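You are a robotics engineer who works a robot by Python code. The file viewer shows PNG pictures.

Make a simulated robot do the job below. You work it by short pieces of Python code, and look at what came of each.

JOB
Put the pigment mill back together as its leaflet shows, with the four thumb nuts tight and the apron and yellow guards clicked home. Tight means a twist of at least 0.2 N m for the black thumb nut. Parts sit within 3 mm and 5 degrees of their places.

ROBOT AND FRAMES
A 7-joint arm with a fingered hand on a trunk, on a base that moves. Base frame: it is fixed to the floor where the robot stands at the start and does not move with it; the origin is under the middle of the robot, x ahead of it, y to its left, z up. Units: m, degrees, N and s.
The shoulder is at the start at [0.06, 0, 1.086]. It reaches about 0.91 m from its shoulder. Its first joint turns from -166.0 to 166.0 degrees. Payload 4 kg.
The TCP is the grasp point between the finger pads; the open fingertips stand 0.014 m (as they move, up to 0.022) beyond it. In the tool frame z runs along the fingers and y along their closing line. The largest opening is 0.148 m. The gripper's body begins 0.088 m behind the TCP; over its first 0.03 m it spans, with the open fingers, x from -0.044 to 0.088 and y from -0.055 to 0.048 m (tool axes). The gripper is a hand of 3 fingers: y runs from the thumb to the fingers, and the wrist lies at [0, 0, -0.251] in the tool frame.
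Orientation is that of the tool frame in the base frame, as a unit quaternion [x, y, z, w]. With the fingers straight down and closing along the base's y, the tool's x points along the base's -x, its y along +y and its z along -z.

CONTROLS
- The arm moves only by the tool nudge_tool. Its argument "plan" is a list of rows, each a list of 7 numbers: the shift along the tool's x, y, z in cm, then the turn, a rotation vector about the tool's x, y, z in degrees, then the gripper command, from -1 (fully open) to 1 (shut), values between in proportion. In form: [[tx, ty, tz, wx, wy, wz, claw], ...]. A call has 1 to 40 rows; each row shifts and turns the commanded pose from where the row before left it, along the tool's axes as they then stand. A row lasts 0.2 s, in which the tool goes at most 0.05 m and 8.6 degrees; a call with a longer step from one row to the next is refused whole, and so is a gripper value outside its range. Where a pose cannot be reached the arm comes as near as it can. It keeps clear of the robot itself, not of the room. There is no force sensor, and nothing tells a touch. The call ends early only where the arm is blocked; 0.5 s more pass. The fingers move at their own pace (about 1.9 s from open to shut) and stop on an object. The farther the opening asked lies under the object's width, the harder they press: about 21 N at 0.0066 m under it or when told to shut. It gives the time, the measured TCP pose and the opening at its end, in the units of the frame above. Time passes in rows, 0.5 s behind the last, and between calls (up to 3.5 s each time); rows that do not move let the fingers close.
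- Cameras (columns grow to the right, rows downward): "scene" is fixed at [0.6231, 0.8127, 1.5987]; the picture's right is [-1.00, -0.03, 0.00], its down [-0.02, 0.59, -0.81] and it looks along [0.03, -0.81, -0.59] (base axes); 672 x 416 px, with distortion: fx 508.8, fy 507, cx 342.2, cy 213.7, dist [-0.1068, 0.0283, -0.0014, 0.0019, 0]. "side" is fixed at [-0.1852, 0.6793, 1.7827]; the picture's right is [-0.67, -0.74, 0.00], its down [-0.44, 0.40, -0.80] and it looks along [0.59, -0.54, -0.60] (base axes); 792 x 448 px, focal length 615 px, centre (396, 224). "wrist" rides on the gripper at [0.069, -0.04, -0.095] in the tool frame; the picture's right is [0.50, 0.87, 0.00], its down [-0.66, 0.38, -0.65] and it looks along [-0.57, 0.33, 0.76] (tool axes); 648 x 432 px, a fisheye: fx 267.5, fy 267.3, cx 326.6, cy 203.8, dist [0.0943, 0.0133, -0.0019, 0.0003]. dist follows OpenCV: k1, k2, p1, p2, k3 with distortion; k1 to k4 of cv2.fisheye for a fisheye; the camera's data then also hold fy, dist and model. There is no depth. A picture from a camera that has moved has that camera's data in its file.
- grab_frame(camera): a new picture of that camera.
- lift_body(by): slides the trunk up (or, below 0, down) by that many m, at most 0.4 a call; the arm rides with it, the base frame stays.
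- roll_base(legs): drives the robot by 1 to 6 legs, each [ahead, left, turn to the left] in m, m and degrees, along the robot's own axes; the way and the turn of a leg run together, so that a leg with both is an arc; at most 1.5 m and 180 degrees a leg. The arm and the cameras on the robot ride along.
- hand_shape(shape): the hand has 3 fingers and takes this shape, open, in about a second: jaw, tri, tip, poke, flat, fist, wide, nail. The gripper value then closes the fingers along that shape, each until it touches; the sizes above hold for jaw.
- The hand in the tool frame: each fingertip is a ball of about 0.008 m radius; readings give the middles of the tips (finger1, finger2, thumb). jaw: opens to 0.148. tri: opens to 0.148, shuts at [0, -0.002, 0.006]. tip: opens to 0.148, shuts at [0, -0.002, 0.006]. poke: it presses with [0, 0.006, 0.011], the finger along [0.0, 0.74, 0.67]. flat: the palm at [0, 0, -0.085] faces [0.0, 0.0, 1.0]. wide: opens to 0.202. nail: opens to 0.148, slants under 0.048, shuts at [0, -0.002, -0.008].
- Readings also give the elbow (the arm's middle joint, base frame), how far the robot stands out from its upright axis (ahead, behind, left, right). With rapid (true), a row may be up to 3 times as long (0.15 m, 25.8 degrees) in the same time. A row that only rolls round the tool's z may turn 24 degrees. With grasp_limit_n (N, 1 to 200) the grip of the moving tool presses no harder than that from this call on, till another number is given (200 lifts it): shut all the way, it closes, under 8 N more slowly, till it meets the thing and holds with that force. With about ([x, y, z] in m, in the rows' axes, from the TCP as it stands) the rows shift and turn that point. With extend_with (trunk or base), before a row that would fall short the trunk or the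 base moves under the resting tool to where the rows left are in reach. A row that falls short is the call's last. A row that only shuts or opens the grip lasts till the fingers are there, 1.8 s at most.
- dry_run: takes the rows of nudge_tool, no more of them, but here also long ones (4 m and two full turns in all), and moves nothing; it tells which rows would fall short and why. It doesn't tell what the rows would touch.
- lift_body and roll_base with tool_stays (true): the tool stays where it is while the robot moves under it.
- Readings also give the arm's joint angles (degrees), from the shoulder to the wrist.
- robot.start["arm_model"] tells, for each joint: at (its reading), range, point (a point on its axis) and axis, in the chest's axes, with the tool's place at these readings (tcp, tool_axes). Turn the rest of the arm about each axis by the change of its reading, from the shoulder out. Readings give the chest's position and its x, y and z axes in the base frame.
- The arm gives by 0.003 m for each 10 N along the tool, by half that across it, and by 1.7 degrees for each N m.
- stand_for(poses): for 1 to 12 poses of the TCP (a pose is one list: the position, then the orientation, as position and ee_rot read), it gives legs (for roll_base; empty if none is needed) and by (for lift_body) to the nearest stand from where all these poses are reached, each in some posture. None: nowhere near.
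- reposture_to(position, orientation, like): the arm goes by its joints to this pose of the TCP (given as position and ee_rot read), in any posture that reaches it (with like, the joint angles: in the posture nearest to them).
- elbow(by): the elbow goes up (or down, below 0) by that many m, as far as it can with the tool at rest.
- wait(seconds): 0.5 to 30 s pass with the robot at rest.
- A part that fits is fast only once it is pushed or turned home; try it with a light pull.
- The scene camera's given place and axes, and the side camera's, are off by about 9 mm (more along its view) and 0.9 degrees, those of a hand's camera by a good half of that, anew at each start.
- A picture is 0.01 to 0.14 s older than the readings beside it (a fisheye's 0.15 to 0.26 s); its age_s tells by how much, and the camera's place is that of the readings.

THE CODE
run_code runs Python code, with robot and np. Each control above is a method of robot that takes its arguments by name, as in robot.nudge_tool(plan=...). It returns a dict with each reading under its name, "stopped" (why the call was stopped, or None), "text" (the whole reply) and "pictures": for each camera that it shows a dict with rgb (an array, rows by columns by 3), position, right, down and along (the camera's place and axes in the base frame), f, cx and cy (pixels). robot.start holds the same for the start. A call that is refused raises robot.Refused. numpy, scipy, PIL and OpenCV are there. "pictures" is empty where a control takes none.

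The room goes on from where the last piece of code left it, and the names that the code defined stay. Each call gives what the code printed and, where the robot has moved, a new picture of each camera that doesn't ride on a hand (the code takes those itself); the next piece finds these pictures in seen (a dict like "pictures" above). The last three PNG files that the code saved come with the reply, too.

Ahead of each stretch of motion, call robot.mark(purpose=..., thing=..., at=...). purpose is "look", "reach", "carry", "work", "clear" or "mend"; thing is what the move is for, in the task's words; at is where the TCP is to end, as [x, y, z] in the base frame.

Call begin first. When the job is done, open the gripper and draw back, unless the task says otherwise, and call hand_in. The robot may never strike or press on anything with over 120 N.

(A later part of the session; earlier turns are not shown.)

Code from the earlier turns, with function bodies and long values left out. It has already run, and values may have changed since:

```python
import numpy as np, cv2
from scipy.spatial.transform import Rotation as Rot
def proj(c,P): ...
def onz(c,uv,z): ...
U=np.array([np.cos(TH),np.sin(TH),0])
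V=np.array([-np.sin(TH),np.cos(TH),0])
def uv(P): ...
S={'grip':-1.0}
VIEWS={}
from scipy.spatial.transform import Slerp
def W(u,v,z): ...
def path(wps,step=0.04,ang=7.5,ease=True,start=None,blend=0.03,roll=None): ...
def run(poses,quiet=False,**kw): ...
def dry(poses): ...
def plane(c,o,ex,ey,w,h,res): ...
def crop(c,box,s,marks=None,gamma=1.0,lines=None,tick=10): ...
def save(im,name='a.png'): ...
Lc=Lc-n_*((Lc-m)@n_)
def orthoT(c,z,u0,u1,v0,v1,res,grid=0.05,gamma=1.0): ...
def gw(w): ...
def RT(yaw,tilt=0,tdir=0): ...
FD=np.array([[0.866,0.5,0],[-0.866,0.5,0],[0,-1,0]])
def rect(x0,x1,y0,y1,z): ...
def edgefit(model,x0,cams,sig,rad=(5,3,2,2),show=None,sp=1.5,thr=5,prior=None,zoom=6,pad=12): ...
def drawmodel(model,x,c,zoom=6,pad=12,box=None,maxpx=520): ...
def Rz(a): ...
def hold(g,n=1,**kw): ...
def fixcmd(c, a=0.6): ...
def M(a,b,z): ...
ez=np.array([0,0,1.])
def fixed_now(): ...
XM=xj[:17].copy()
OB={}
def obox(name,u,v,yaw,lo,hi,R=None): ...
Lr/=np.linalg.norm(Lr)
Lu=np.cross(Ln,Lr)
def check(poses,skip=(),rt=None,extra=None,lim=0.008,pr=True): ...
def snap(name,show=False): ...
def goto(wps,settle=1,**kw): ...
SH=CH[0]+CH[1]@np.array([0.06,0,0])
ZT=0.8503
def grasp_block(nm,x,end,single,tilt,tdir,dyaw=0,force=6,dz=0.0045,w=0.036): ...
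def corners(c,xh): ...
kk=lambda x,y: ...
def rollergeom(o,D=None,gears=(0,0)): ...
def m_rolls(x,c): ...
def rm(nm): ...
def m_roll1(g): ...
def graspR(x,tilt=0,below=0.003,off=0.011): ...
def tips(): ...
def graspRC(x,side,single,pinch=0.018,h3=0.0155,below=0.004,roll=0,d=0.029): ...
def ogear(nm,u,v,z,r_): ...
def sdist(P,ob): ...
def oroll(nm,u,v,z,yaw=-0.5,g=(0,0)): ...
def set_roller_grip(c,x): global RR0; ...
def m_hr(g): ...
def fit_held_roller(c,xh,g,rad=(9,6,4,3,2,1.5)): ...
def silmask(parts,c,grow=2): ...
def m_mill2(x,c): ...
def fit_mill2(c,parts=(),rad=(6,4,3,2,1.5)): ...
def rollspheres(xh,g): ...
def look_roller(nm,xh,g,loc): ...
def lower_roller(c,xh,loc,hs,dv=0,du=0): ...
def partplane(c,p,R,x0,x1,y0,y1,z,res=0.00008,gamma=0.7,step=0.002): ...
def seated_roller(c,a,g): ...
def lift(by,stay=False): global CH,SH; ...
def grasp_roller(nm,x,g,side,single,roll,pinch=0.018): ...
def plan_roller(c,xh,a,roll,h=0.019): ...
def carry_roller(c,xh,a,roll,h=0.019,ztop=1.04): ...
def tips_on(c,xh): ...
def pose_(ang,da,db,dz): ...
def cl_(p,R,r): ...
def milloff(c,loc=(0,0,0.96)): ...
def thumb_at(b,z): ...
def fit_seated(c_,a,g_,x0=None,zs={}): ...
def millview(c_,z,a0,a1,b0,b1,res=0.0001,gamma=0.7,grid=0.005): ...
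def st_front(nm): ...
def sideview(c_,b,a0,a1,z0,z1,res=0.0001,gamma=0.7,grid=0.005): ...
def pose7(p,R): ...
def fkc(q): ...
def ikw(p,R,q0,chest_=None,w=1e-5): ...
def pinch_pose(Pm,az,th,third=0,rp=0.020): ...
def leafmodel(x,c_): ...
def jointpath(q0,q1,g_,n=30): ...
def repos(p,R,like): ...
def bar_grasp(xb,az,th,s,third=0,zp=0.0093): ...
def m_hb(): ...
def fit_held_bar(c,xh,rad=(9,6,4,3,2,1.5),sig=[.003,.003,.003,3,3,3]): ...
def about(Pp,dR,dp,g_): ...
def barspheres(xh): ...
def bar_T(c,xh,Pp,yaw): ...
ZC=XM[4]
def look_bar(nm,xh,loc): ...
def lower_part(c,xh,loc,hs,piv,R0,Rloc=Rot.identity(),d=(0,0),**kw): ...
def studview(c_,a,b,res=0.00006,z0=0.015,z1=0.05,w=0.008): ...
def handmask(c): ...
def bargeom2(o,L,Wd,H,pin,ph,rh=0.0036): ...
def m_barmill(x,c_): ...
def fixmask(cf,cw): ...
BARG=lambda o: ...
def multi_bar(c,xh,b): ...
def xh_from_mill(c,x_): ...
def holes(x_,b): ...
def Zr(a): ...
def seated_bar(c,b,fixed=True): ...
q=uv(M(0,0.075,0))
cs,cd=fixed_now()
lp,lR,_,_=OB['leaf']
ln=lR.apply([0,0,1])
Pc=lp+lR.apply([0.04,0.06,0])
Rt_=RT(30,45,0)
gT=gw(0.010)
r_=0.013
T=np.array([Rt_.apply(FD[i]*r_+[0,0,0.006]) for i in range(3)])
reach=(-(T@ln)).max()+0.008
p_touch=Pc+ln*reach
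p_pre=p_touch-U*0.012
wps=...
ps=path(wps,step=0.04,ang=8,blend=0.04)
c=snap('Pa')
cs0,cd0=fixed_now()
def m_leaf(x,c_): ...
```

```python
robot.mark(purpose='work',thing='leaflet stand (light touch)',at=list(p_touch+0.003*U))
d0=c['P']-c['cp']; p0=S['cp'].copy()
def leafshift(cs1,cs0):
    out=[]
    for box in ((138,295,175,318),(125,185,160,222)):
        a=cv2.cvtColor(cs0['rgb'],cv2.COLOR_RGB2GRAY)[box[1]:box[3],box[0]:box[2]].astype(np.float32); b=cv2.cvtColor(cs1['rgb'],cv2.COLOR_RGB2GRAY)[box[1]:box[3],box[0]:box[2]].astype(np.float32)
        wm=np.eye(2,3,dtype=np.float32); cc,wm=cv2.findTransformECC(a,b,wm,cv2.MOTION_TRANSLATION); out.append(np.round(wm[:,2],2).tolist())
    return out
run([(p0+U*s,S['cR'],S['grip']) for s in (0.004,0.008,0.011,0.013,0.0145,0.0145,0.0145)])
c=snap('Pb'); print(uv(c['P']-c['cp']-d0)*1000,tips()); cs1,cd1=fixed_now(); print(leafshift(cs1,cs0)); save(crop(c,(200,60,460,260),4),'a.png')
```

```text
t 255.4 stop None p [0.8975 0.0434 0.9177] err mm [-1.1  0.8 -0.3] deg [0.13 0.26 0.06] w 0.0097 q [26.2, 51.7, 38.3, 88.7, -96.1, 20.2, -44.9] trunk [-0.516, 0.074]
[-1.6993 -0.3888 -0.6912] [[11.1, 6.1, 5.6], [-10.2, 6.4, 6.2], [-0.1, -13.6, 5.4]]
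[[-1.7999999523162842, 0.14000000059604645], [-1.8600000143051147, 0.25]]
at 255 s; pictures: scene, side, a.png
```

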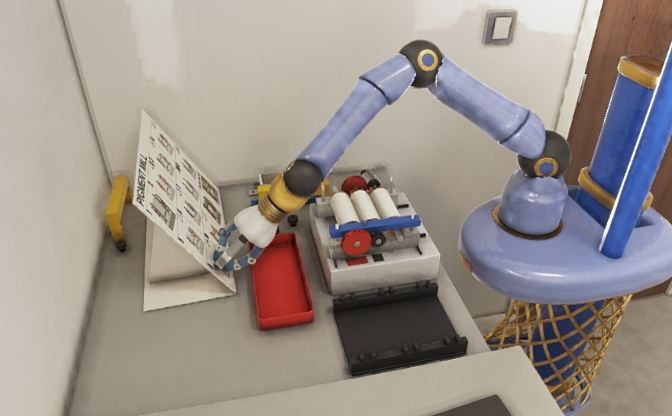

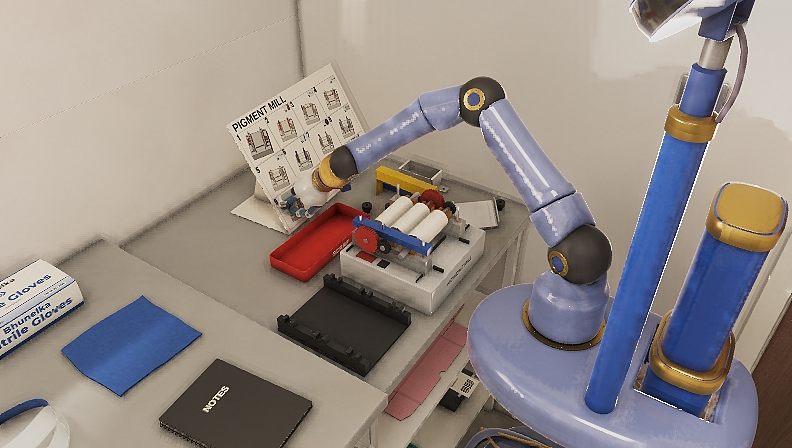

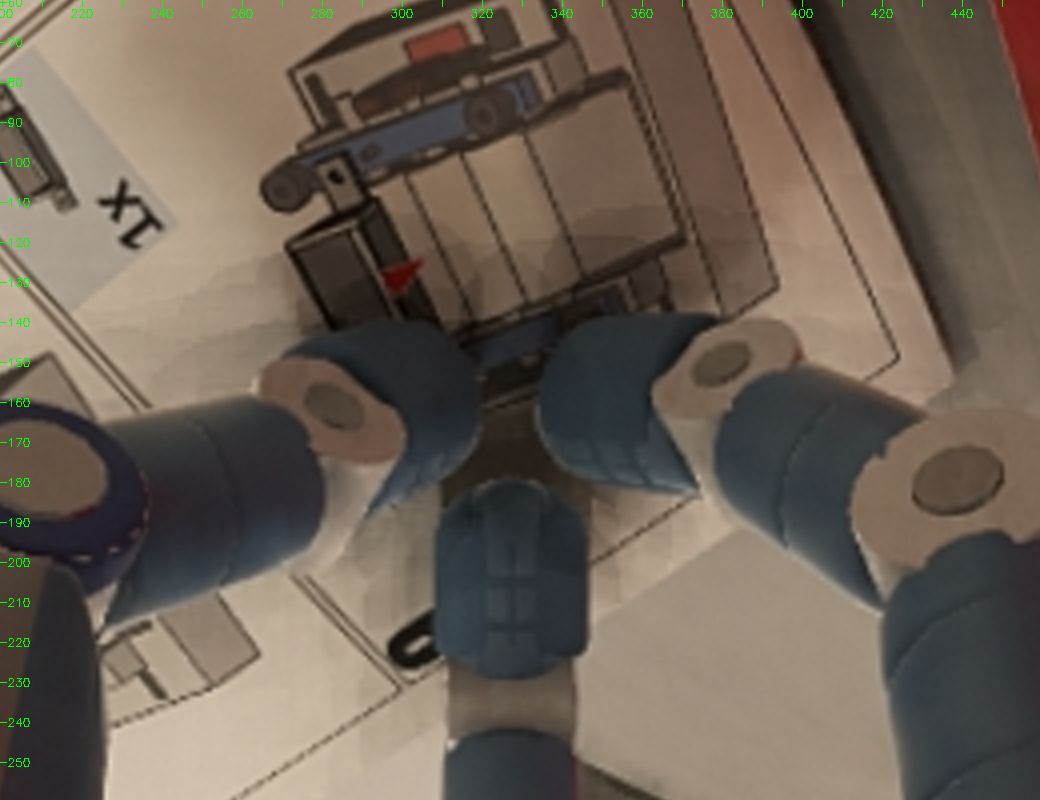

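```python
print(OB['guard1'][2:],uv(OB['guard1'][0]),OB['hopper'][2:],uv(OB['hopper'][0]))
ims=[]
for n in VIEWS:
    c_=VIEWS[n]; q=proj(c_,np.array([W(0.604,-0.431,ZT),W(0.782,-0.44,ZT),W(0.604,-0.431,0.932),W(0.782,-0.44,0.932)]))
    if (q[:,0]>30).all() and (q[:,0]<620).all() and (q[:,1]>5).all() and (q[:,1]<335).all():
        d_=uv(c_['position'])
        if np.linalg.norm(d_-[0.69,-0.435,0.9])<0.3: ims.append((n,np.round(d_,2).tolist()))
print(ims)
o=Lc-Lr*0.215+Lu*0.15
save(np.vstack([plane(VIEWS[n],Lc-Lr*0.215-Lu*0.045,Lr,-Lu,0.43,0.105,0.0003) for n in ('w3','w4')]),'a.png')
```

```text
(array([-0.0889, -0.0135,  0.8503]), array([0.0889, 0.0135, 0.9326])) [ 0.6929 -0.4352  0.    ] (array([-0.055 , -0.03  ,  0.8495]), array([0.055 , 0.03  , 0.8945])) [ 0.715 -0.555  0.   ]
[]
at 255 s; pictures: a.png
```

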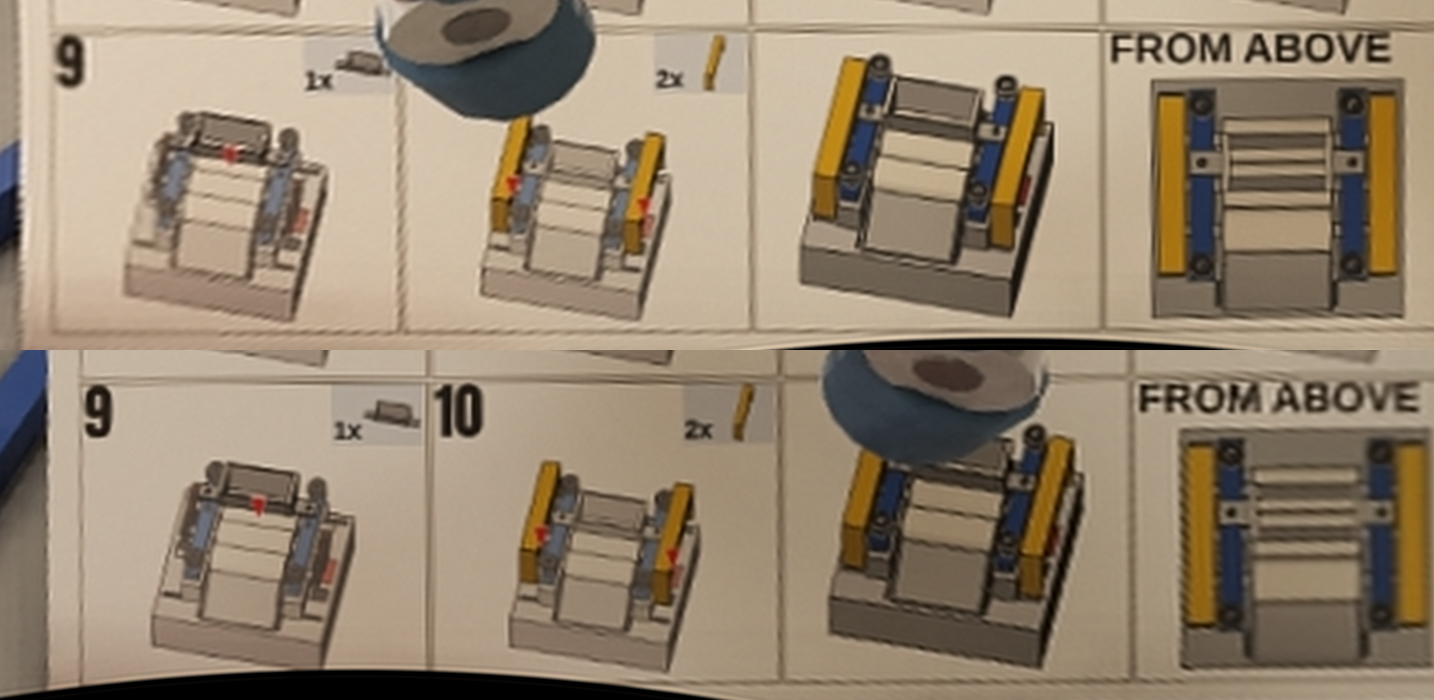

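```python
L=[]
for n in VIEWS:
    c_=VIEWS[n]; q=proj(c_,np.array([W(0.604,-0.431,ZT),W(0.782,-0.44,ZT),W(0.604,-0.431,0.932),W(0.782,-0.44,0.932),W(0.69,-0.435,0.92)]))
    ok=((q[:,0]>10)&(q[:,0]<640)&(q[:,1]>2)&(q[:,1]<345))
    if ok.sum()>=4:
        hm=handmask(c_); vis=sum(hm[int(b),int(a)] for (a,b),o_ in zip(q,ok) if o_); L.append((n,int(vis),np.round(uv(c_['position']),2).tolist(),int(np.ptp(q,axis=0).max())))
print(L)
```

```text
[('w0', 5, [0.15, -0.28, 1.31], 68), ('w1', 5, [0.34, -0.42, 1.31], 85), ('b2e', 3, [0.46, -0.17, 1.09], 138), ('b2f', 3, [0.45, -0.18, 1.08], 132), ('b2g', 3, [0.45, -0.17, 1.08], 131), ('b2h', 3, [0.45, -0.17, 1.08], 132), ('b2i', 2, [0.45, -0.17, 1.1], 129), ('b2j', 3, [0.45, -0.17, 1.1], 129), ('b2k', 3, [0.45, -0.17, 1.1], 130), ('b1c', 3, [0.43, -0.3, 1.08], 136), ('b1d', 2, [0.45, -0.3, 1.09], 143), ('b1e', 2, [0.45, -0.3, 1.09], 143), ('b1f', 2, [0.45, -0.3, 1.09], 143), ('b1g', 2, [0.45, -0.31, 1.08], 144), ('b1h', 2, [0.45, -0.3, 1.09], 143), ('b1i', 2, [0.45, -0.3, 1.09], 143), ('b1j', 3, [0.45, -0.28, 1.08], 139), ('b1k', 3, [0.46, -0.28, 1.08], 141), ('b1l', 3, [0.45, -0.3, 1.13], 136), ('B4c', 4, [0.49, -0.29, 1.1], 157), ('B4d', 4, [0.5, -0.29, 1.09], 159), ('B4e', 4, [0.5, -0.29, 1.09], 159), ('B4g', 4, [0.5, -0.29, 1.09], 159), ('B4h', 4, [0.49, -0.29, 1.09], 156), ('B4i', 3, [0.49, -0.29, 1.08], 157), ('B4f', 4, [0.49, -0.3, 1.13], 146), ('B6a', 3, [0.52, -0.51, 1.0], 254), ('B6c', 3, [0.5, -0.14, 1.09], 136), ('B6d', 3, [0.5, -0.14, 1.09], 134), ('B6e', 3, [0.5, -0.14, 1.09], 135), ('B6g', 2, [0.5, -0.13, 1.09], 130), ('B6h', 3, [0.5, -0.13, 1.08], 130), ('B6f', 2, [0.49, -0.16, 1.13], 132), ('R0o', 2, [0.52, -0.21, 1.09], 138), ('R0s', 1, [0.52, -0.18, 1.13], 126), ('R1e', 4, [0.43, -0.27, 1.04], 140), ('R1f', 4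, [0.43, -0.27, 1.02], 140), ('R1g', 4, [0.43, -0.27, 1.02], 140), ('R1h', 4, [0.4, -0.27, 1.06], 124), ('R2i', 5, [0.39, -0.26, 1.03], 116), ('R2j', 4, [0.39, -0.26, 1.01], 116), ('R2k', 4, [0.39, -0.26, 1.01], 116), ('R2l', 2, [0.41, -0.26, 1.12], 111), ('R2m', 5, [0.45, -0.33, 1.1], 163), ('R2n', 5, [0.45, -0.32, 1.1], 163), ('R2o', 5, [0.45, -0.32, 1.1], 163), ('R2p', 5, [0.45, -0.32, 1.09], 163), ('R2q', 5, [0.45, -0.32, 1.09], 162), ('R2r', 5, [0.45, -0.32, 1.09], 163), ('R2s', 5, [0.45, -0.32, 1.1], 163), ('R2t', 4, [0.45, -0.32, 1.15], 149), ('L0', 4, [0.45, -0.32, 1.15], 149)]
at 255 s; pictures: none, as the robot has not moved
```

```python
def persp(c_,P,fov=60,size=600,up=ez,gamma=0.8):
    d=P-c_['position']; d/=np.linalg.norm(d); r=np.cross(d,up); r/=np.linalg.norm(r); dn=np.cross(d,r); f=size/2/np.tan(np.radians(fov/2))
    X,Y=np.meshgrid(np.arange(size)-size/2,np.arange(size)-size/2); D=d+X.reshape(-1,1)/f*r+Y.reshape(-1,1)/f*dn
    q=proj(c_,c_['position']+D*0.3).reshape(size,size,2).astype(np.float32); im=cv2.remap(c_['rgb'],q[...,0],q[...,1],cv2.INTER_CUBIC); return (255*(im/255.)**gamma).astype(np.uint8)
Pg=W(0.67,-0.44,0.89)
save(np.vstack([np.hstack([persp(VIEWS['B6a'],Pg,75),persp(VIEWS['B4d'],Pg,50)]),np.hstack([persp(VIEWS['R2m'],Pg,50),persp(VIEWS['w1'],Pg,35)])]),'a.png')
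save(crop(VIEWS['B6a'],(0,0,648,432),2),'b.png')
```

```text
at 255 s; pictures: a.png, b.png
```

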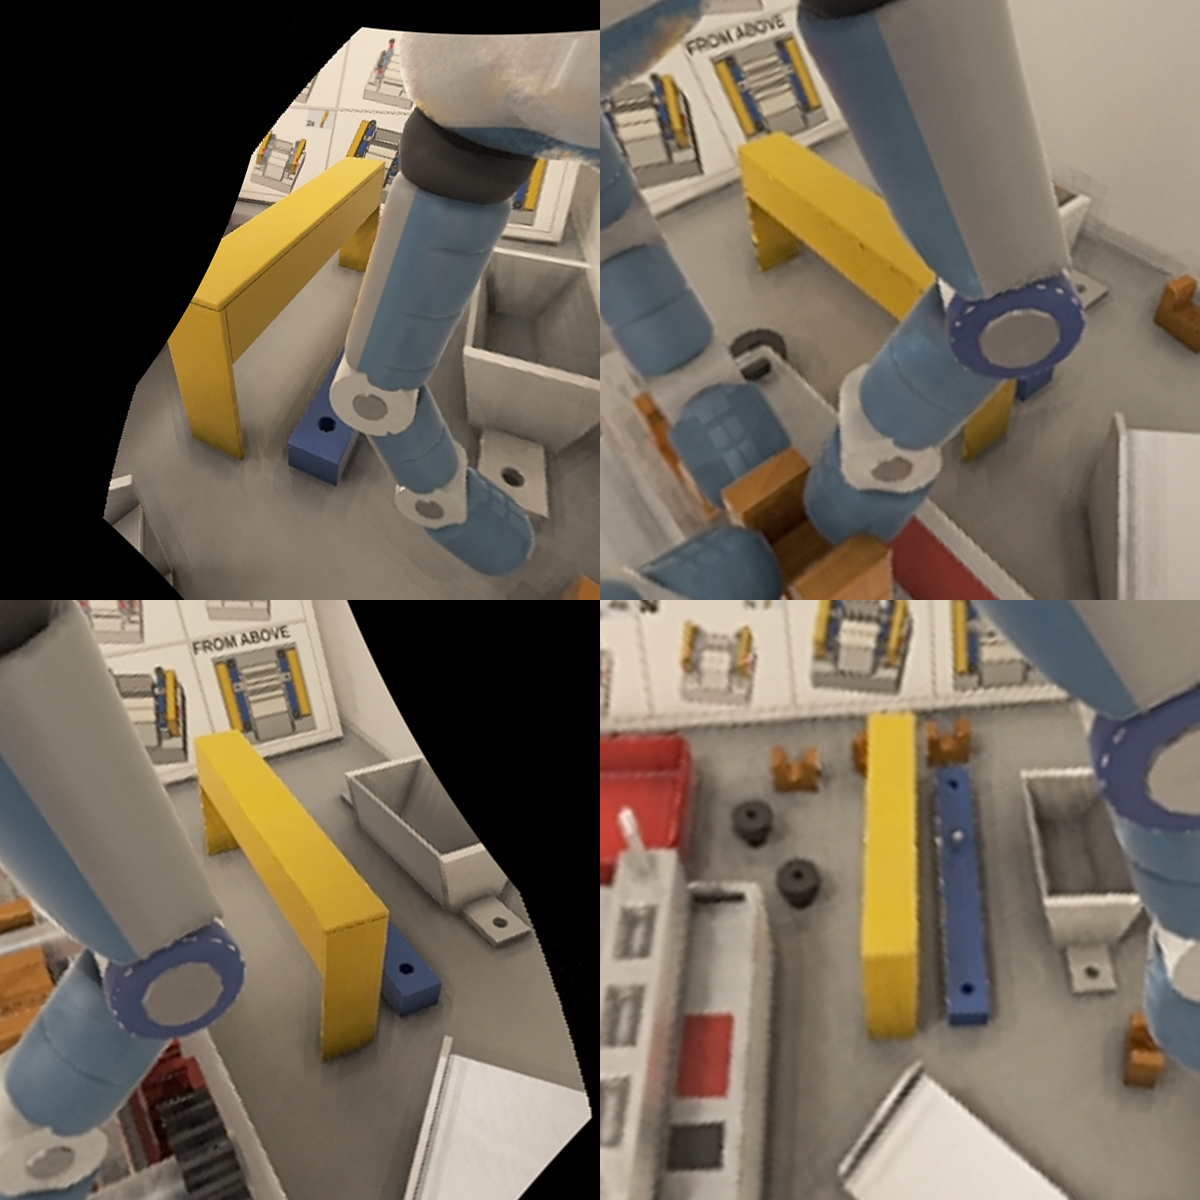

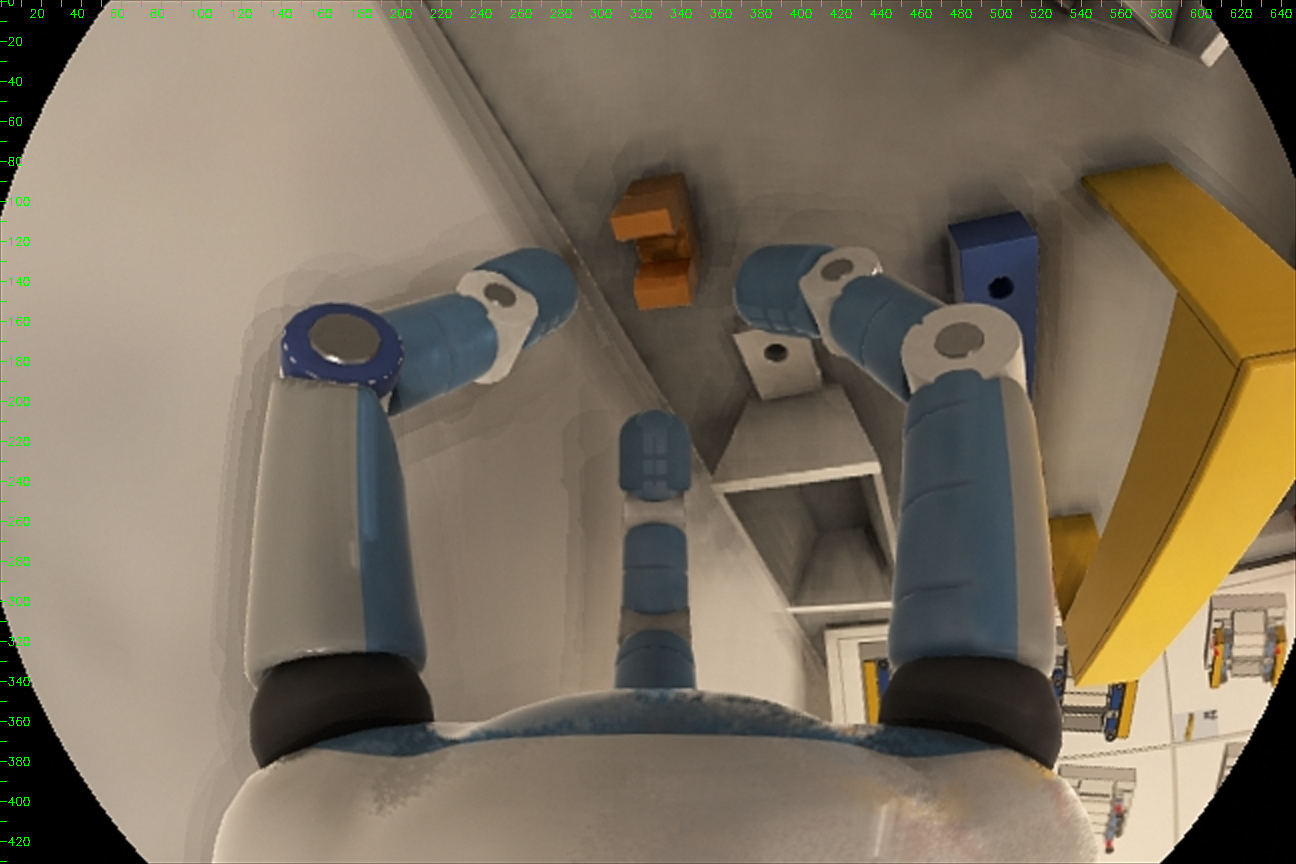

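```python
def leafgeom(o,Wd,Hs,al,z0,pd,t=0.003):
    # local: x along the bottom edge to the right, y depth, z up; origin under the middle of the board's bottom edge
    s=np.array([0,np.cos(np.radians(al)),np.sin(np.radians(al))]); A=np.array([-Wd/2,0,z0]); B=np.array([Wd/2,0,z0])
    E=[(A,B),(B,B+s*Hs),(A+s*Hs,B+s*Hs),(A,A+s*Hs)]
    E+=[(np.array([-Wd/2,0.02,0.002]),np.array([-Wd/2,pd,0.002])),(np.array([-Wd/2,pd,0.002]),np.array([-Wd/2+0.07,pd,0.002]))]
    return E,[]
def m_leaf(x,c_): return [(*leafgeom(None,*x[3:8]),W(x[0],x[1],ZT),Rz(x[2]-90))]
fixmask(cs1,c); fixmask(cd1,c)
xl,sd=edgefit(m_leaf,[0.868,-0.375,2.7,0.42,0.297,60,0.004,0.193],[cs1,cd1,c],[.005,.005,1,.005,.005,1,.003,.005],rad=(5,4,3,2,1.5),sp=2); print(xl,sd,edgefit.q)
save(np.hstack([drawmodel(m_leaf,xl,cs1,3,box=(100,90,270,340),maxpx=600),drawmodel(m_leaf,xl,cd1,3,box=(200,40,400,290),maxpx=600),drawmodel(m_leaf,xl,c,2,box=(100,0,500,380),maxpx=600)]),'a.png')
xl0,sd=edgefit(m_leaf,xl,[cs0,cd0,VIEWS['Pa']],[.005,.005,1,0,0,0,0,0],rad=(5,4,3,2,1.5),sp=2); print('home',xl0)
# bench corner and edges
for px in ((521,347),(400,368),(300,390)): print(uv(onz(cs1,px,0.89)) if True else '')
```

```text
[ 0.8697 -0.3751  2.4632  0.421   0.2948 60.2854  0.0026  0.1918] [0.0003 0.0004 0.0615 0.0007 0.0003 0.0809 0.0003 0.0005] (465, 0.19996138318856194)
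Traceback (most recent call last):
  File "code173", line 11, in <module>
    save(np.hstack([drawmodel(m_leaf,xl,cs1,3,box=(100,90,270,340),maxpx=600),drawmodel(m_leaf,xl,cd1,3,box=(200,40,400,290),maxpx=600),drawmodel(m_leaf,xl,c,2,box=(100,0,500,380),maxpx=600)]),'a.png')
         ~~~~~~~~~^^^^^^^^^^^^^^^^^^^^^^^^^^^^^^^^^^^^^^^^^^^^^^^^^^^^^^^^^^^^^^^^^^^^^^^^^^^^^^^^^^^^^^^^^^^^^^^^^^^^^^^^^^^^^^^^^^^^^^^^^^^^^^^^^^^^^^^^^^^^^^^^^^^^^^^^^^^^^^^^^^^^^^^^^^^^^^
ValueError: all the input array dimensions except for the concatenation axis must match exactly, but along dimension 0, the array at index 0 has size 600 and the array at index 2 has size 570
at 255 s; pictures: none, as the robot has not moved
```

```python
def hs(ims):
    H=max(i.shape[0] for i in ims); return np.hstack([np.pad(i,((0,H-i.shape[0]),(0,0),(0,0))) for i in ims])
def vs(ims):
    Wd=max(i.shape[1] for i in ims); return np.vstack([np.pad(i,((0,0),(0,Wd-i.shape[1]),(0,0))) for i in ims])
save(hs([drawmodel(m_leaf,xl,cs1,3,box=(100,90,270,340),maxpx=600),drawmodel(m_leaf,xl,cd1,3,box=(200,40,400,290),maxpx=600),drawmodel(m_leaf,xl,c,2,box=(100,0,500,380),maxpx=600)]),'a.png')
LEAF_HOME,sd=edgefit(m_leaf,xl,[cs0,cd0,VIEWS['Pa']],[.005,.005,1,0,0,0,0,0],rad=(5,4,3,2,1.5),sp=2); print('home',LEAF_HOME)
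def set_leaf(x):
    R=Rz(x[2]-90); p=W(x[0],x[1],ZT); Rb=R*Rot.from_euler('x',x[5],degrees=True)
    OB['leaf']=(p+[0,0,x[6]],Rb,np.array([-x[3]/2,0,-0.004]),np.array([x[3]/2,x[4],0])); OB['plate']=(p,R,np.array([-x[3]/2,0,0]),np.array([x[3]/2,x[7],0.003]))
    OB['gusset']=(p,R,np.array([-0.13,0.06,0]),np.array([0.13,0.18,0.10]))
set_leaf(xl)
def armcheck(poses,q0=None,lim=0.04,skip=(),ch=None,pr=True,every=1):
    q=np.array(S['r']['joint angles']) if q0 is None else np.array(q0,float); best={}; worst=0; Q=[]
    for i,(p,R,g_) in list(enumerate(poses))[::every]:
        q,e,pts=ikw(p,R,q,ch,w=2e-5); worst=max(worst,e); Q.append(q)
        P=np.vstack([np.linspace(pts[1],pts[3],8),np.linspace(pts[3],pts[5],10)]); r_=np.r_[np.full(8,0.05),np.full(10,0.042)]
        for k,o in OB.items():
            if k in skip: continue
            v=(sdist(P,o)-r_).min()
            if v<best.get(k,(9,))[0]: best[k]=(v,i)
    if pr: print('arm clearance',{k:(round(float(v[0])*1000),v[1]) for k,v in best.items() if v[0]<lim},'ik err mm',round(worst*1000,1),'q end',np.round(q))
    return np.array(Q)
def frame(z,y):
    z=z/np.linalg.norm(z); y=y-z*(y@z); y/=np.linalg.norm(y); return Rot.from_matrix(np.array([np.cross(y,z),y,z]).T)
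def dirT(az,pitch): return Rz(az).apply([np.cos(np.radians(pitch)),0,np.sin(np.radians(pitch))])
lp,lR,_,_=OB['leaf']; ln=lR.apply([0,0,1]); print(uv(ln)); print(OB['bench'][2:])
for s in (0.13,0.16,0.19,0.22):
    for az,pi_ in ((-40,0),(-32,5),(-27,8),(-22,13),(-18,18)):
        z=dirT(az,pi_); Pt=lp+lR.apply([-0.2105+0.016,s,-0.002]); pt=Pt-0.006*z; w=pt-0.251*z; wu=uv(w); sh=uv(SH)
        lat=np.sqrt(max(0.652**2-(wu[0]-sh[0])**2-(wu[2]-sh[2])**2,0)); print(s,az,pi_,'skew',round(np.degrees(np.arcsin(-z@ln))),'wrist z',round(wu[2],3),'max shift',round(sh[1]+lat-wu[1],3))
```

```text
home [ 0.8679 -0.3757  2.8478  0.421   0.2948 60.2854  0.0026  0.1918]
[-0.8677 -0.0373  0.4957]
(array([0.37 , 0.133, 0.   ]), array([1.3 , 1.  , 0.89]))
0.13 -40 0 skew 40 wrist z 0.965 max shift 0.145
0.13 -32 5 skew 42 wrist z 0.942 max shift 0.198
0.13 -27 8 skew 43 wrist z 0.929 max shift 0.228
0.13 -22 13 skew 41 wrist z 0.907 max shift 0.247
0.13 -18 18 skew 38 wrist z 0.885 max shift 0.254
0.16 -40 0 skew 40 wrist z 0.991 max shift 0.126
0.16 -32 5 skew 42 wrist z 0.969 max shift 0.184
0.16 -27 8 skew 43 wrist z 0.955 max shift 0.215
0.16 -22 13 skew 41 wrist z 0.933 max shift 0.236
0.16 -18 18 skew 38 wrist z 0.911 max shift 0.245
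0.19 -40 0 skew 40 wrist z 1.017 max shift 0.103
0.19 -32 5 skew 42 wrist z 0.995 max shift 0.166
0.19 -27 8 skew 43 wrist z 0.981 max shift 0.199
0.19 -22 13 skew 41 wrist z 0.959 max shift 0.222
0.19 -18 18 skew 38 wrist z 0.938 max shift 0.232
0.22 -40 0 skew 40 wrist z 1.043 max shift 0.075
0.22 -32 5 skew 42 wrist z 1.021 max shift 0.144
0.22 -27 8 skew 43 wrist z 1.007 max shift 0.179
0.22 -22 13 skew 41 wrist z 0.985 max shift 0.205
0.22 -18 18 skew 38 wrist z 0.964 max shift 0.216
at 255 s; pictures: a.png
```

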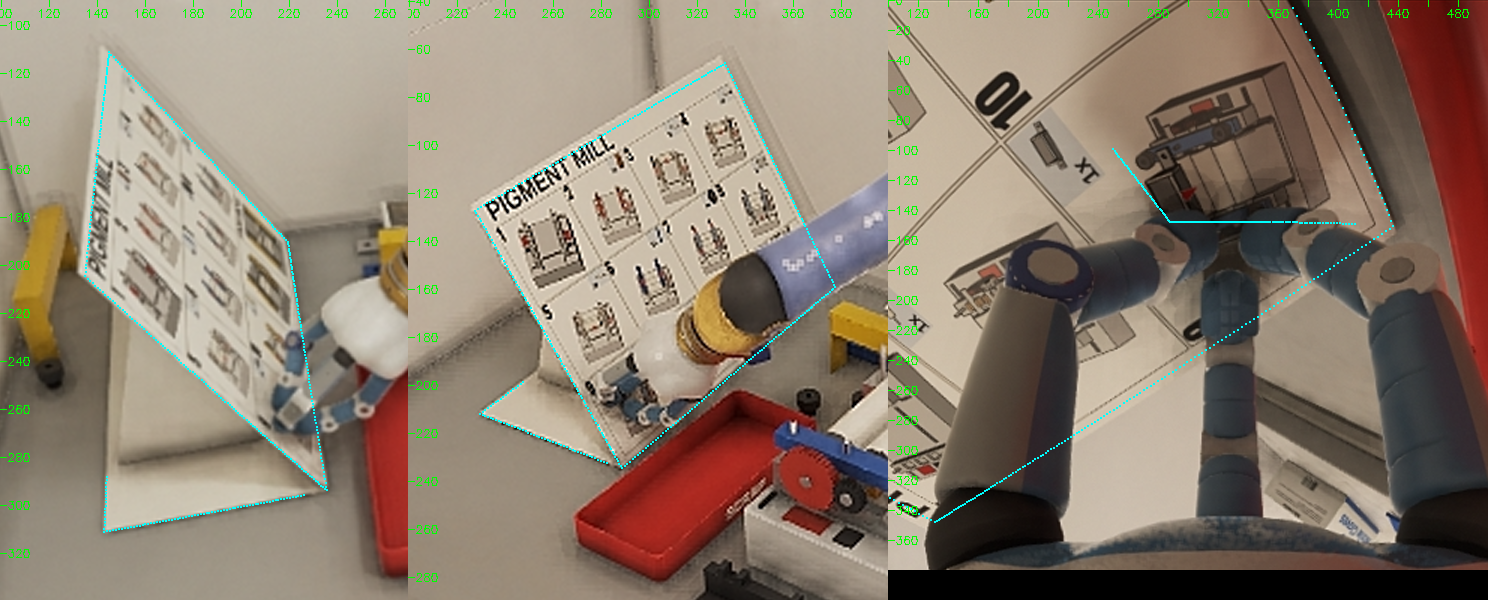

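```python
xl[4]=0.303; set_leaf(xl); lp,lR,_,_=OB['leaf']; ln=lR.apply([0,0,1])
def leaf_grip(az,pi_,dv=0,s=0.17,ov=0.024):
    z=dirT(az,pi_); R=frame(z,ln); Pt=lp+lR.apply([-0.2105+ov,s,0.001])+dv*V; return Pt-0.006*z,R
pg,Rg=leaf_grip(-38,2); gO=gw(0.042)
ppre=pg+0.045*V-0.004*U
wps=[(S['cp']-0.03*U+0.025*ez,S['cR'],gw(0.02)),(ppre-0.045*U+0.005*V,Slerp([0,1],Rot.concatenate([S['cR'],Rg]))(0.85),gO),(ppre,Rg,gO),(pg,Rg,gO)]
print(np.degrees((S['cR'].inv()*Rg).magnitude()))
ps=path(wps,step=0.025,ang=8,blend=0.02); check(path(wps,step=0.005,ang=3,blend=0.02)[3:],lim=0.02); Q=armcheck(ps); print(len(ps)); print(np.round(Q[::3]))
pe,Re=leaf_grip(-17,11,0.24); ps2=path([(pe,Re,1)],step=0.015,start=(pg,Rg,1)); check(ps2,skip=('leaf','plate','gusset'),lim=0.03); armcheck(ps2,Q[-1],skip=('leaf','plate','gusset')); t=dry(ps+ps2)
```

```text
177.3202031035148
clearance mm {'leaf': (3.6, 73)}
arm clearance {} ik err mm 2.7 q end [ -33.   72.  -34.   65.  -93.   49. -169.]
27
[[  27.   50.   39.   91.  -97.   20.  -43.]
 [  26.   47.   43.   90.  -84.   32.  -68.]
 [  17.   51.   42.   80.  -81.   49.  -91.]
 [   7.   54.   38.   71.  -83.   62. -109.]
 [  -1.   59.   33.   64.  -88.   72. -126.]
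 [  -8.   62.   28.   60.  -95.   77. -141.]
 [ -13.   65.   22.   60. -102.   79. -155.]
 [ -16.   66.   15.   63. -110.   78. -167.]
 [ -35.   72.  -32.   63.  -90.   51. -172.]]
clearance mm {'bench': (24.2, 16)}
arm clearance {'bench': (28, 16)} ik err mm 24.9 q end [ -55.   87.  -59.   61.  -90.   38. -172.]
dry: would fall short: row 23, 30, 31, 32, 33, 34, 35, 36, 37, 38, 39, 40 (row 23: joint 7 at its end (1 is at the shoulder); short by 0.011 m and 5.0 degrees; another posture of the arm reaches the last pose; with extend_with the robot looks for a place from which the rows are in reach)
fingertips at the last pose, as now bent (base frame): [[0.894, 0.315, 1.01], [0.896, 0.296, 1.002], [0.899, 0.312, 0.989]]
at 255 s; pictures: scene, side
```

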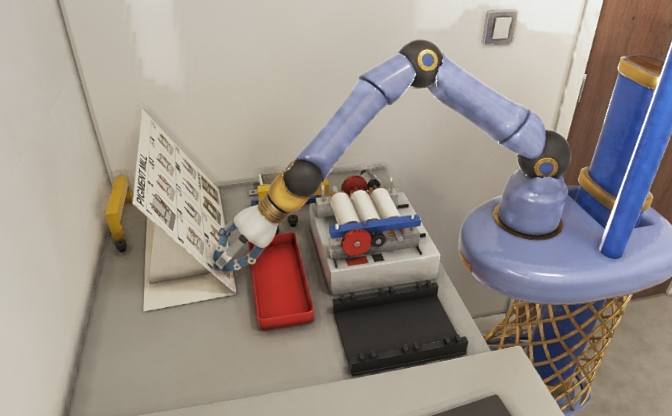

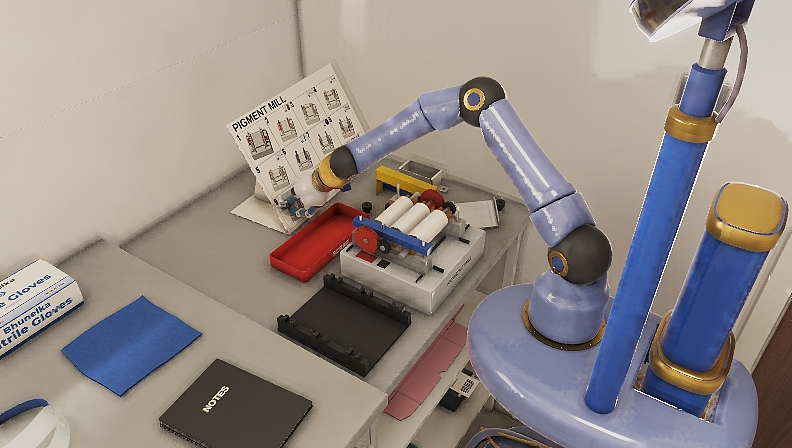

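```python
def single(R,i):   # turn the tool so that finger i takes the thumb's place
    return R*Rot.from_euler('z',{2:0,0:-120,1:120}[i],degrees=True)
print(single(Rot.identity(),1).apply(FD[1]),single(Rot.identity(),0).apply(FD[0]))
def leaf_grip(az,pi_,dv=0,s=0.17,ov=0.024):
    z=dirT(az,pi_); R=single(frame(z,ln),1); Pt=lp+lR.apply([-0.2105+ov,s,0.001])+dv*V; return Pt-0.006*z,R
pg,Rg=leaf_grip(-38,2); ppre=pg+0.045*V-0.004*U
wps=[(S['cp']-0.03*U+0.025*ez,Slerp([0,1],Rot.concatenate([S['cR'],Rg]))(0.1),gw(0.02)),(ppre-0.045*U+0.005*V,Slerp([0,1],Rot.concatenate([S['cR'],Rg]))(0.8),gO),(ppre,Rg,gO),(pg,Rg,gO)]
print(np.degrees((S['cR'].inv()*Rg).magnitude()))
ps=path(wps,step=0.025,ang=8,blend=0.02); check(path(wps,step=0.005,ang=3,blend=0.02)[3:],lim=0.02); Q=armcheck(ps); print(len(ps)); print(np.round(Q[::3]))
pe,Re=leaf_grip(-17,11,0.24); ps2=path([(pe,Re,1)],step=0.015,start=(pg,Rg,1)); check(ps2,skip=('leaf','plate','gusset'),lim=0.03); armcheck(ps2,Q[-1],skip=('leaf','plate','gusset')); t=dry(ps+ps2)
```

```text
[-0. -1.  0.] [ 0. -1.  0.]
79.39523076342383
clearance mm {'leaf': (3.6, 42)}
arm clearance {} ik err mm 0.0 q end [  -9.   68.   14.   65. -127.   72.  -58.]
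14
[[  26.   50.   38.   91. -101.   22.  -41.]
 [  16.   46.   35.   95. -110.   41.  -36.]
 [   2.   51.   29.   88. -114.   59.  -43.]
 [  -9.   60.   21.   75. -120.   73.  -54.]
 [ -10.   68.   14.   64. -126.   72.  -59.]]
clearance mm {'bench': (24.2, 16)}
arm clearance {'bench': (20, 16)} ik err mm 0.0 q end [ -27.   78.   10.   49. -134.   69.  -79.]
dry: every row is in reach
fingertips at the last pose, as now bent (base frame): [[0.895, 0.295, 1.002], [0.898, 0.312, 0.99], [0.894, 0.315, 1.011]]
at 255 s; pictures: scene, side
```

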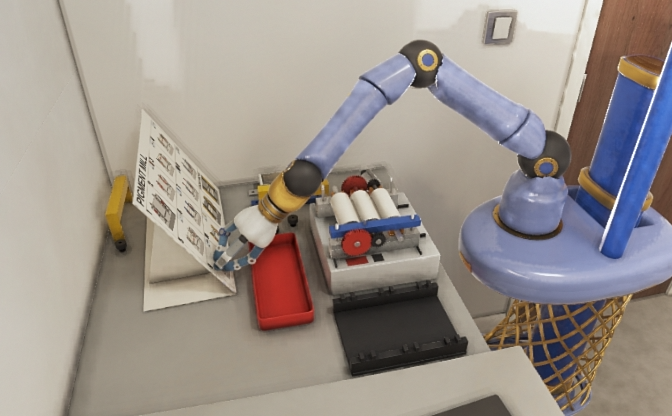

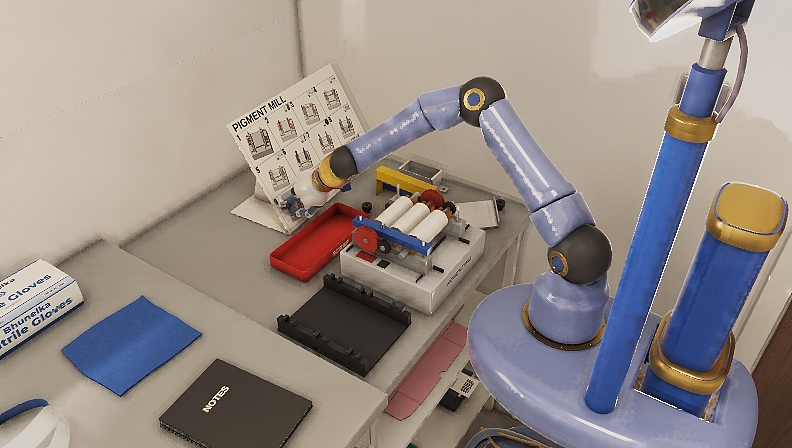

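```python
robot.mark(purpose='reach',thing='leaflet stand (to slide it aside)',at=list(pg))
run(ps+[ps[-1]]*2); c=snap('Pc'); print((c['P']-c['cp'])*1000,tips()); cs,cd=fixed_now(); print(leafshift(cs,cs1))
save(drawmodel(m_leaf,xl,c,2,box=(0,0,648,432),maxpx=1300),'a.png'); save(hs([crop(cs,(130,200,260,320),5),crop(cd,(200,140,330,260),5)]),'b.png')
```

```text
t 258.7 stop None p [0.9538 0.0789 1.0005] err mm [-0.7  0.8 -0.4] deg [-0.23  0.01 -0.02] w 0.0419 q [-9.2, 67.5, 13.1, 64.8, -125.8, 71.3, -58.3] trunk [-0.516, 0.074]
[-0.5917  0.1019  0.4804] [[24.5, 13.9, 5.4], [-24.7, 14.7, 6.3], [-0.3, -28.6, 5.5]]
[[-0.4000000059604645, 0.10999999940395355], [0.019999999552965164, 0.009999999776482582]]
at 259 s; pictures: scene, side, a.png, b.png
```

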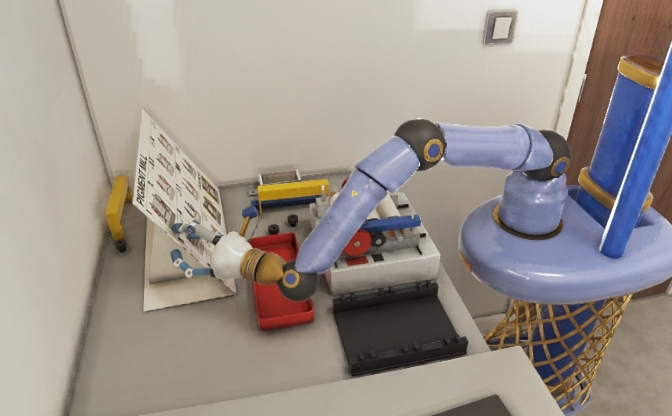

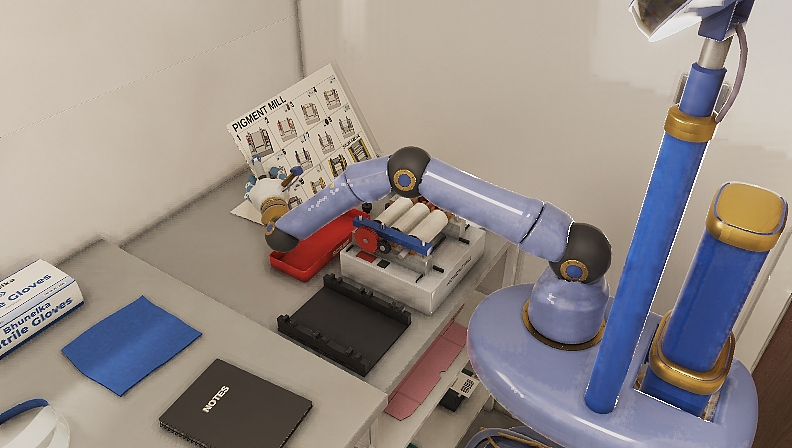

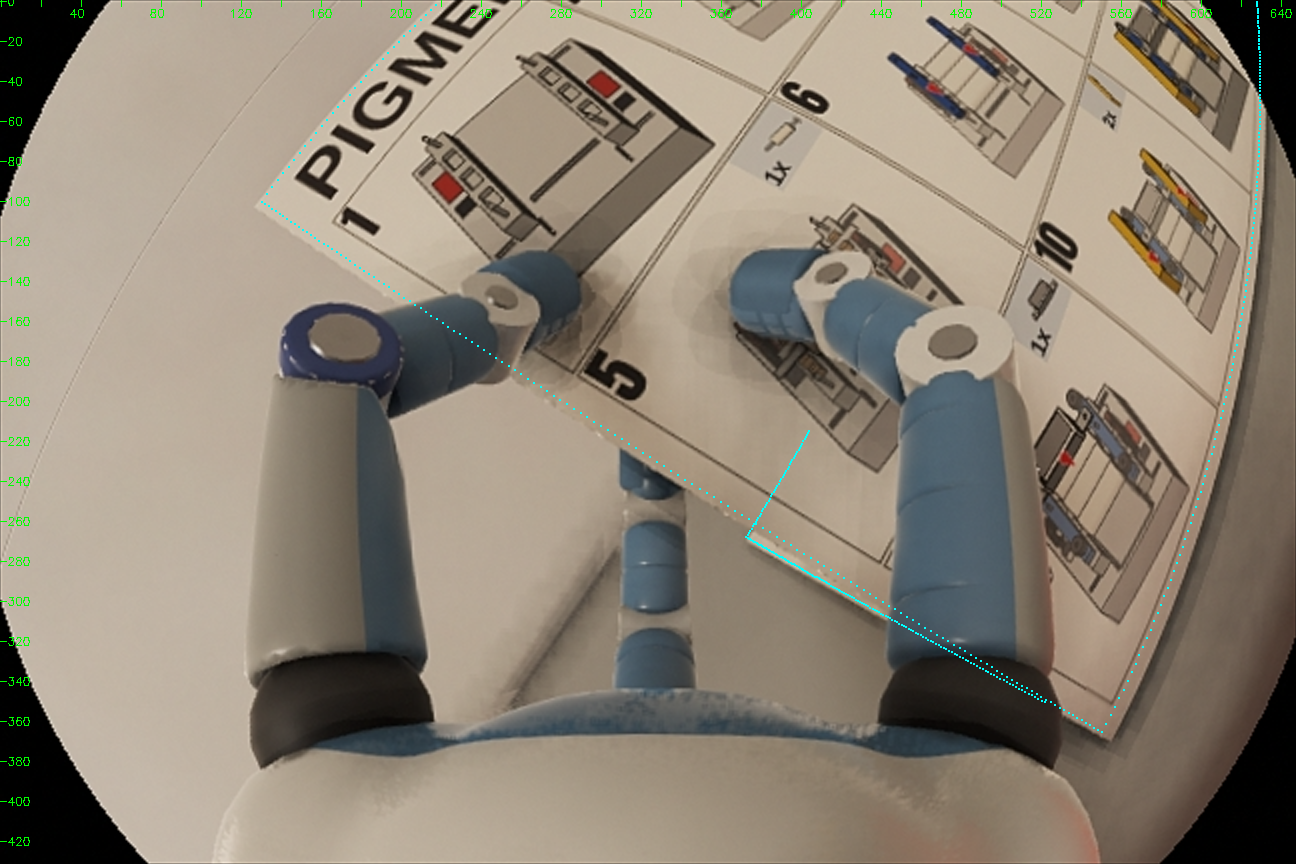

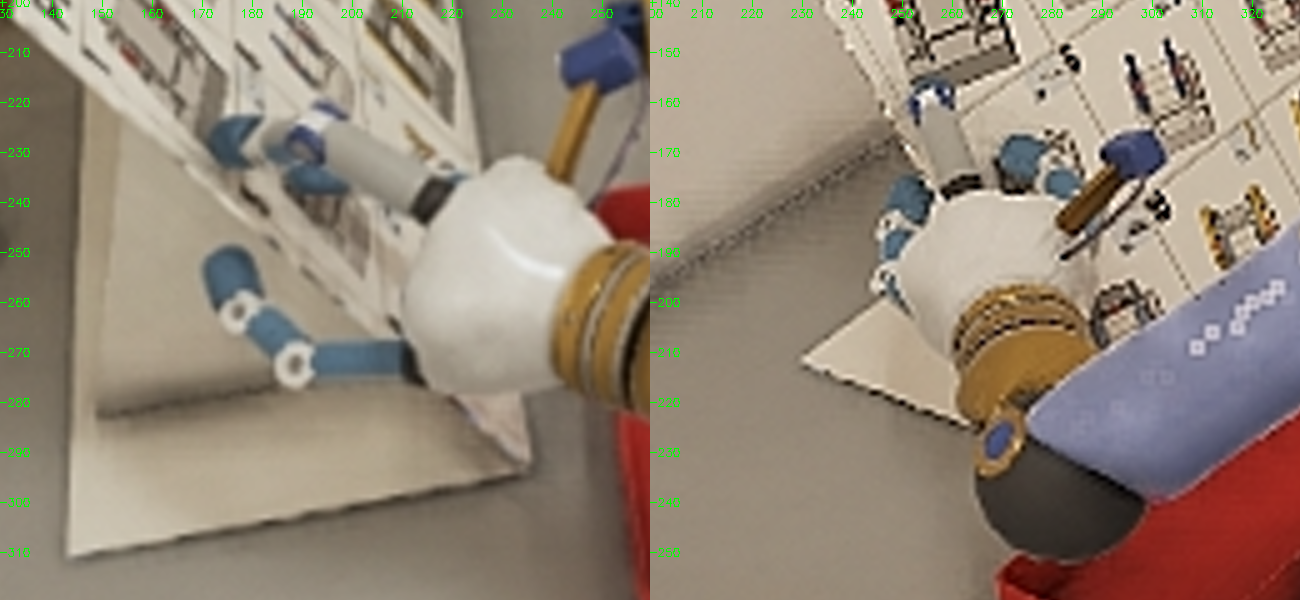

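```python
robot.mark(purpose='carry',thing='leaflet stand (aside for a while)',at=list(pe))
hold(1,1,grasp_limit_n=10); print(tips())
def leaf_now(x0,c):
    cs,cd=fixed_now(); fixmask(cs,c); fixmask(cd,c)
    x_,sd=edgefit(m_leaf,x0,[cs,cd,c],[.01,.01,3,0,0,0,0,0],rad=(9,6,4,3,2,1.5),sp=2); print('leaf',x_[:3],edgefit.q); set_leaf(x_)
    save(hs([drawmodel(m_leaf,x_,cs,2.5,box=(70,90,300,400),maxpx=775),drawmodel(m_leaf,x_,cd,2.5,box=(120,40,400,330),maxpx=775)]),'a.png'); return x_
def leaf_pull(d): f=d/0.24; return (*leaf_grip(-38+21*f**1.3,2+9*f,d),1)
goto([leaf_pull(0.035),leaf_pull(0.07)],step=0.014,settle=1)
c=snap('Pd'); print(tips(),(c['P']-c['cp'])*1000); x0=xl.copy(); x0[1]+=0.07; xl1=leaf_now(x0,c)
```

```text
t 260.6 stop None p [0.9533 0.0787 1.001 ] err mm [-1.2  0.6  0.1] deg [-0.02  0.11 -0.3 ] w 0.0001 q [-9.3, 67.6, 13.1, 64.7, -125.8, 71.4, -58.3] trunk [-0.516, 0.074]
[[8.4, 2.3, 6.7], [-15.9, 8.9, 7.6], [-0.3, -7.1, 7.3]]
t 262.2 stop None p [0.9361 0.1448 1.001 ] err mm [ 0.6 -0.3  0.4] deg [-0.01 -0.16 -0.35] w 0.0028 q [-15.7, 70.5, 11.4, 60.6, -125.8, 72.8, -62.7] trunk [-0.516, 0.074]
[[5.6, 3.2, 4.7], [-14.7, 7.2, 6.3], [0.4, -5.4, 5.1]] [ 0.5467 -0.7792 -0.1497]
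leaf [ 0.8884 -0.3095  6.7918] (520, 0.3432327744592374)
at 262 s; pictures: scene, side, a.png
```

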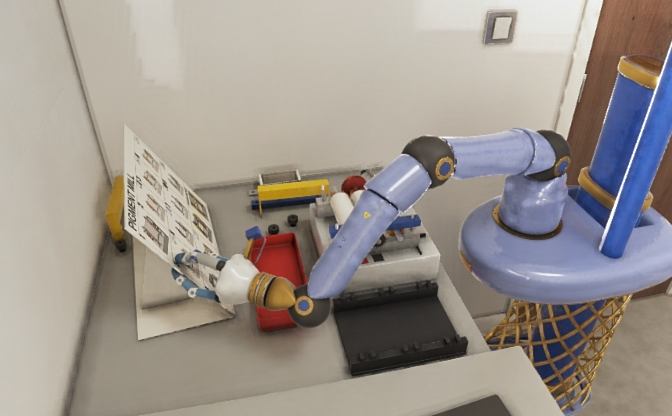

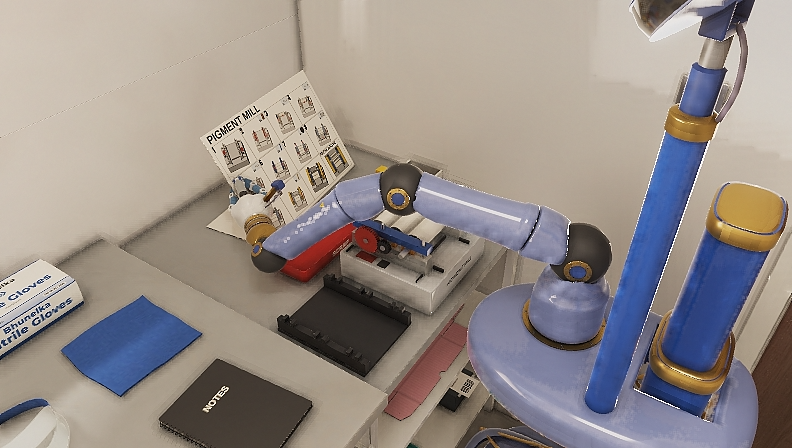

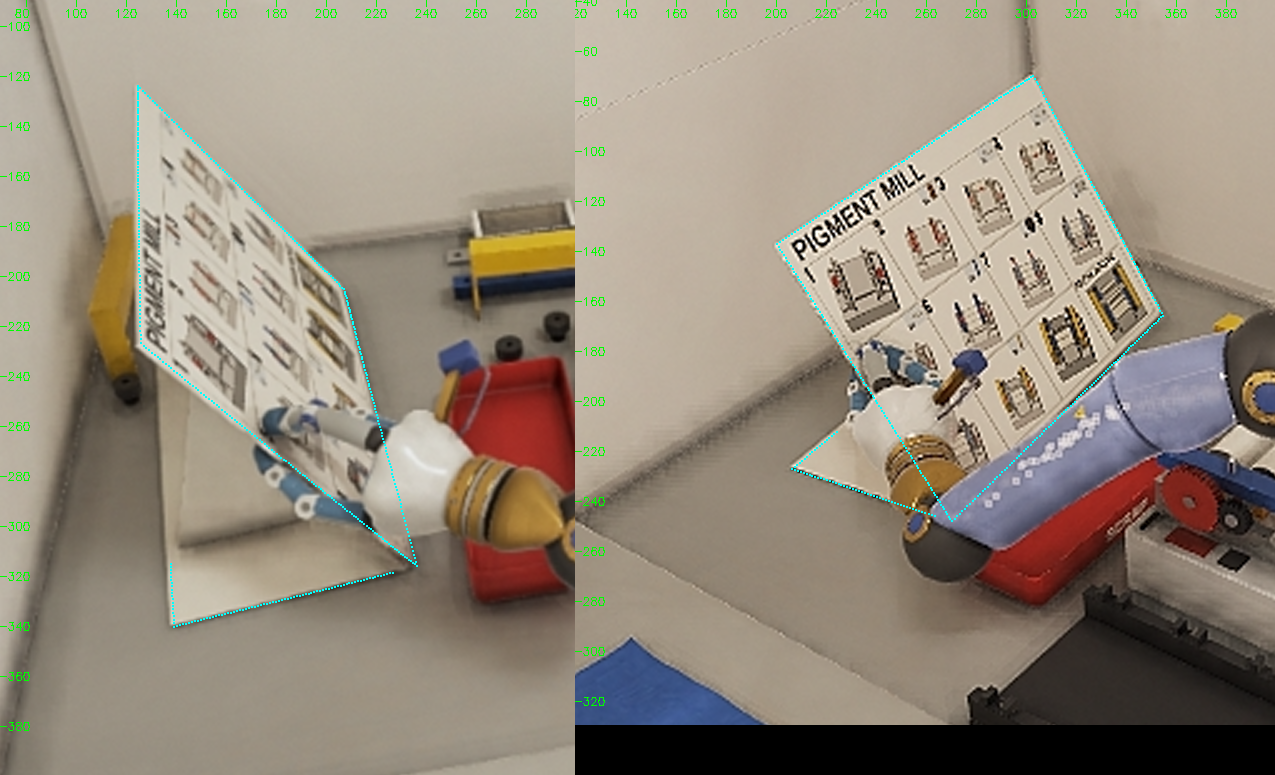

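```python
lp0,lR0=lp,lR
def leaf_pull2(d,az,pi_,du=0): p,R=leaf_grip(az,pi_,d); return (p+du*U,R,1)
goto([leaf_pull2(0.095,-34,5)],step=0.012,settle=1,grasp_limit_n=4)
c=snap('Pe'); print(tips(),(c['P']-c['cp'])*1000); x0=xl1.copy(); x0[1]+=0.025; xl2=leaf_now(x0,c)
def leafcorners(x): R=Rz(x[2]-90); p=W(x[0],x[1],0); return np.round([uv(p+R.apply([a,b,0]))[:2] for a,b in ((-0.2105,0),(0.2105,0),(0.2105,0.192))],4).tolist()
print(leafcorners(xl1),leafcorners(xl2))
```

```text
t 263.3 stop None p [0.9293 0.169  1.0001] err mm [ 0.5 -0.2 -0.4] deg [ 0.39  0.1  -0.33] w 0.0034 q [-17.3, 72.8, 13.7, 55.9, -125.4, 74.2, -66.1] trunk [-0.516, 0.074]
[[7.0, 2.5, 4.7], [-14.7, 7.2, 6.3], [0.1, -6.9, 4.9]] [ 0.6365 -0.6302 -0.4474]
leaf [ 0.8929 -0.2839  6.9758] (569, 0.2816896260354326)
[[0.8635, -0.1005], [0.9133, -0.5185], [1.104, -0.4958]] [[0.8673, -0.075], [0.9185, -0.4929], [1.109, -0.4696]]
at 263 s; pictures: scene, side, a.png
```

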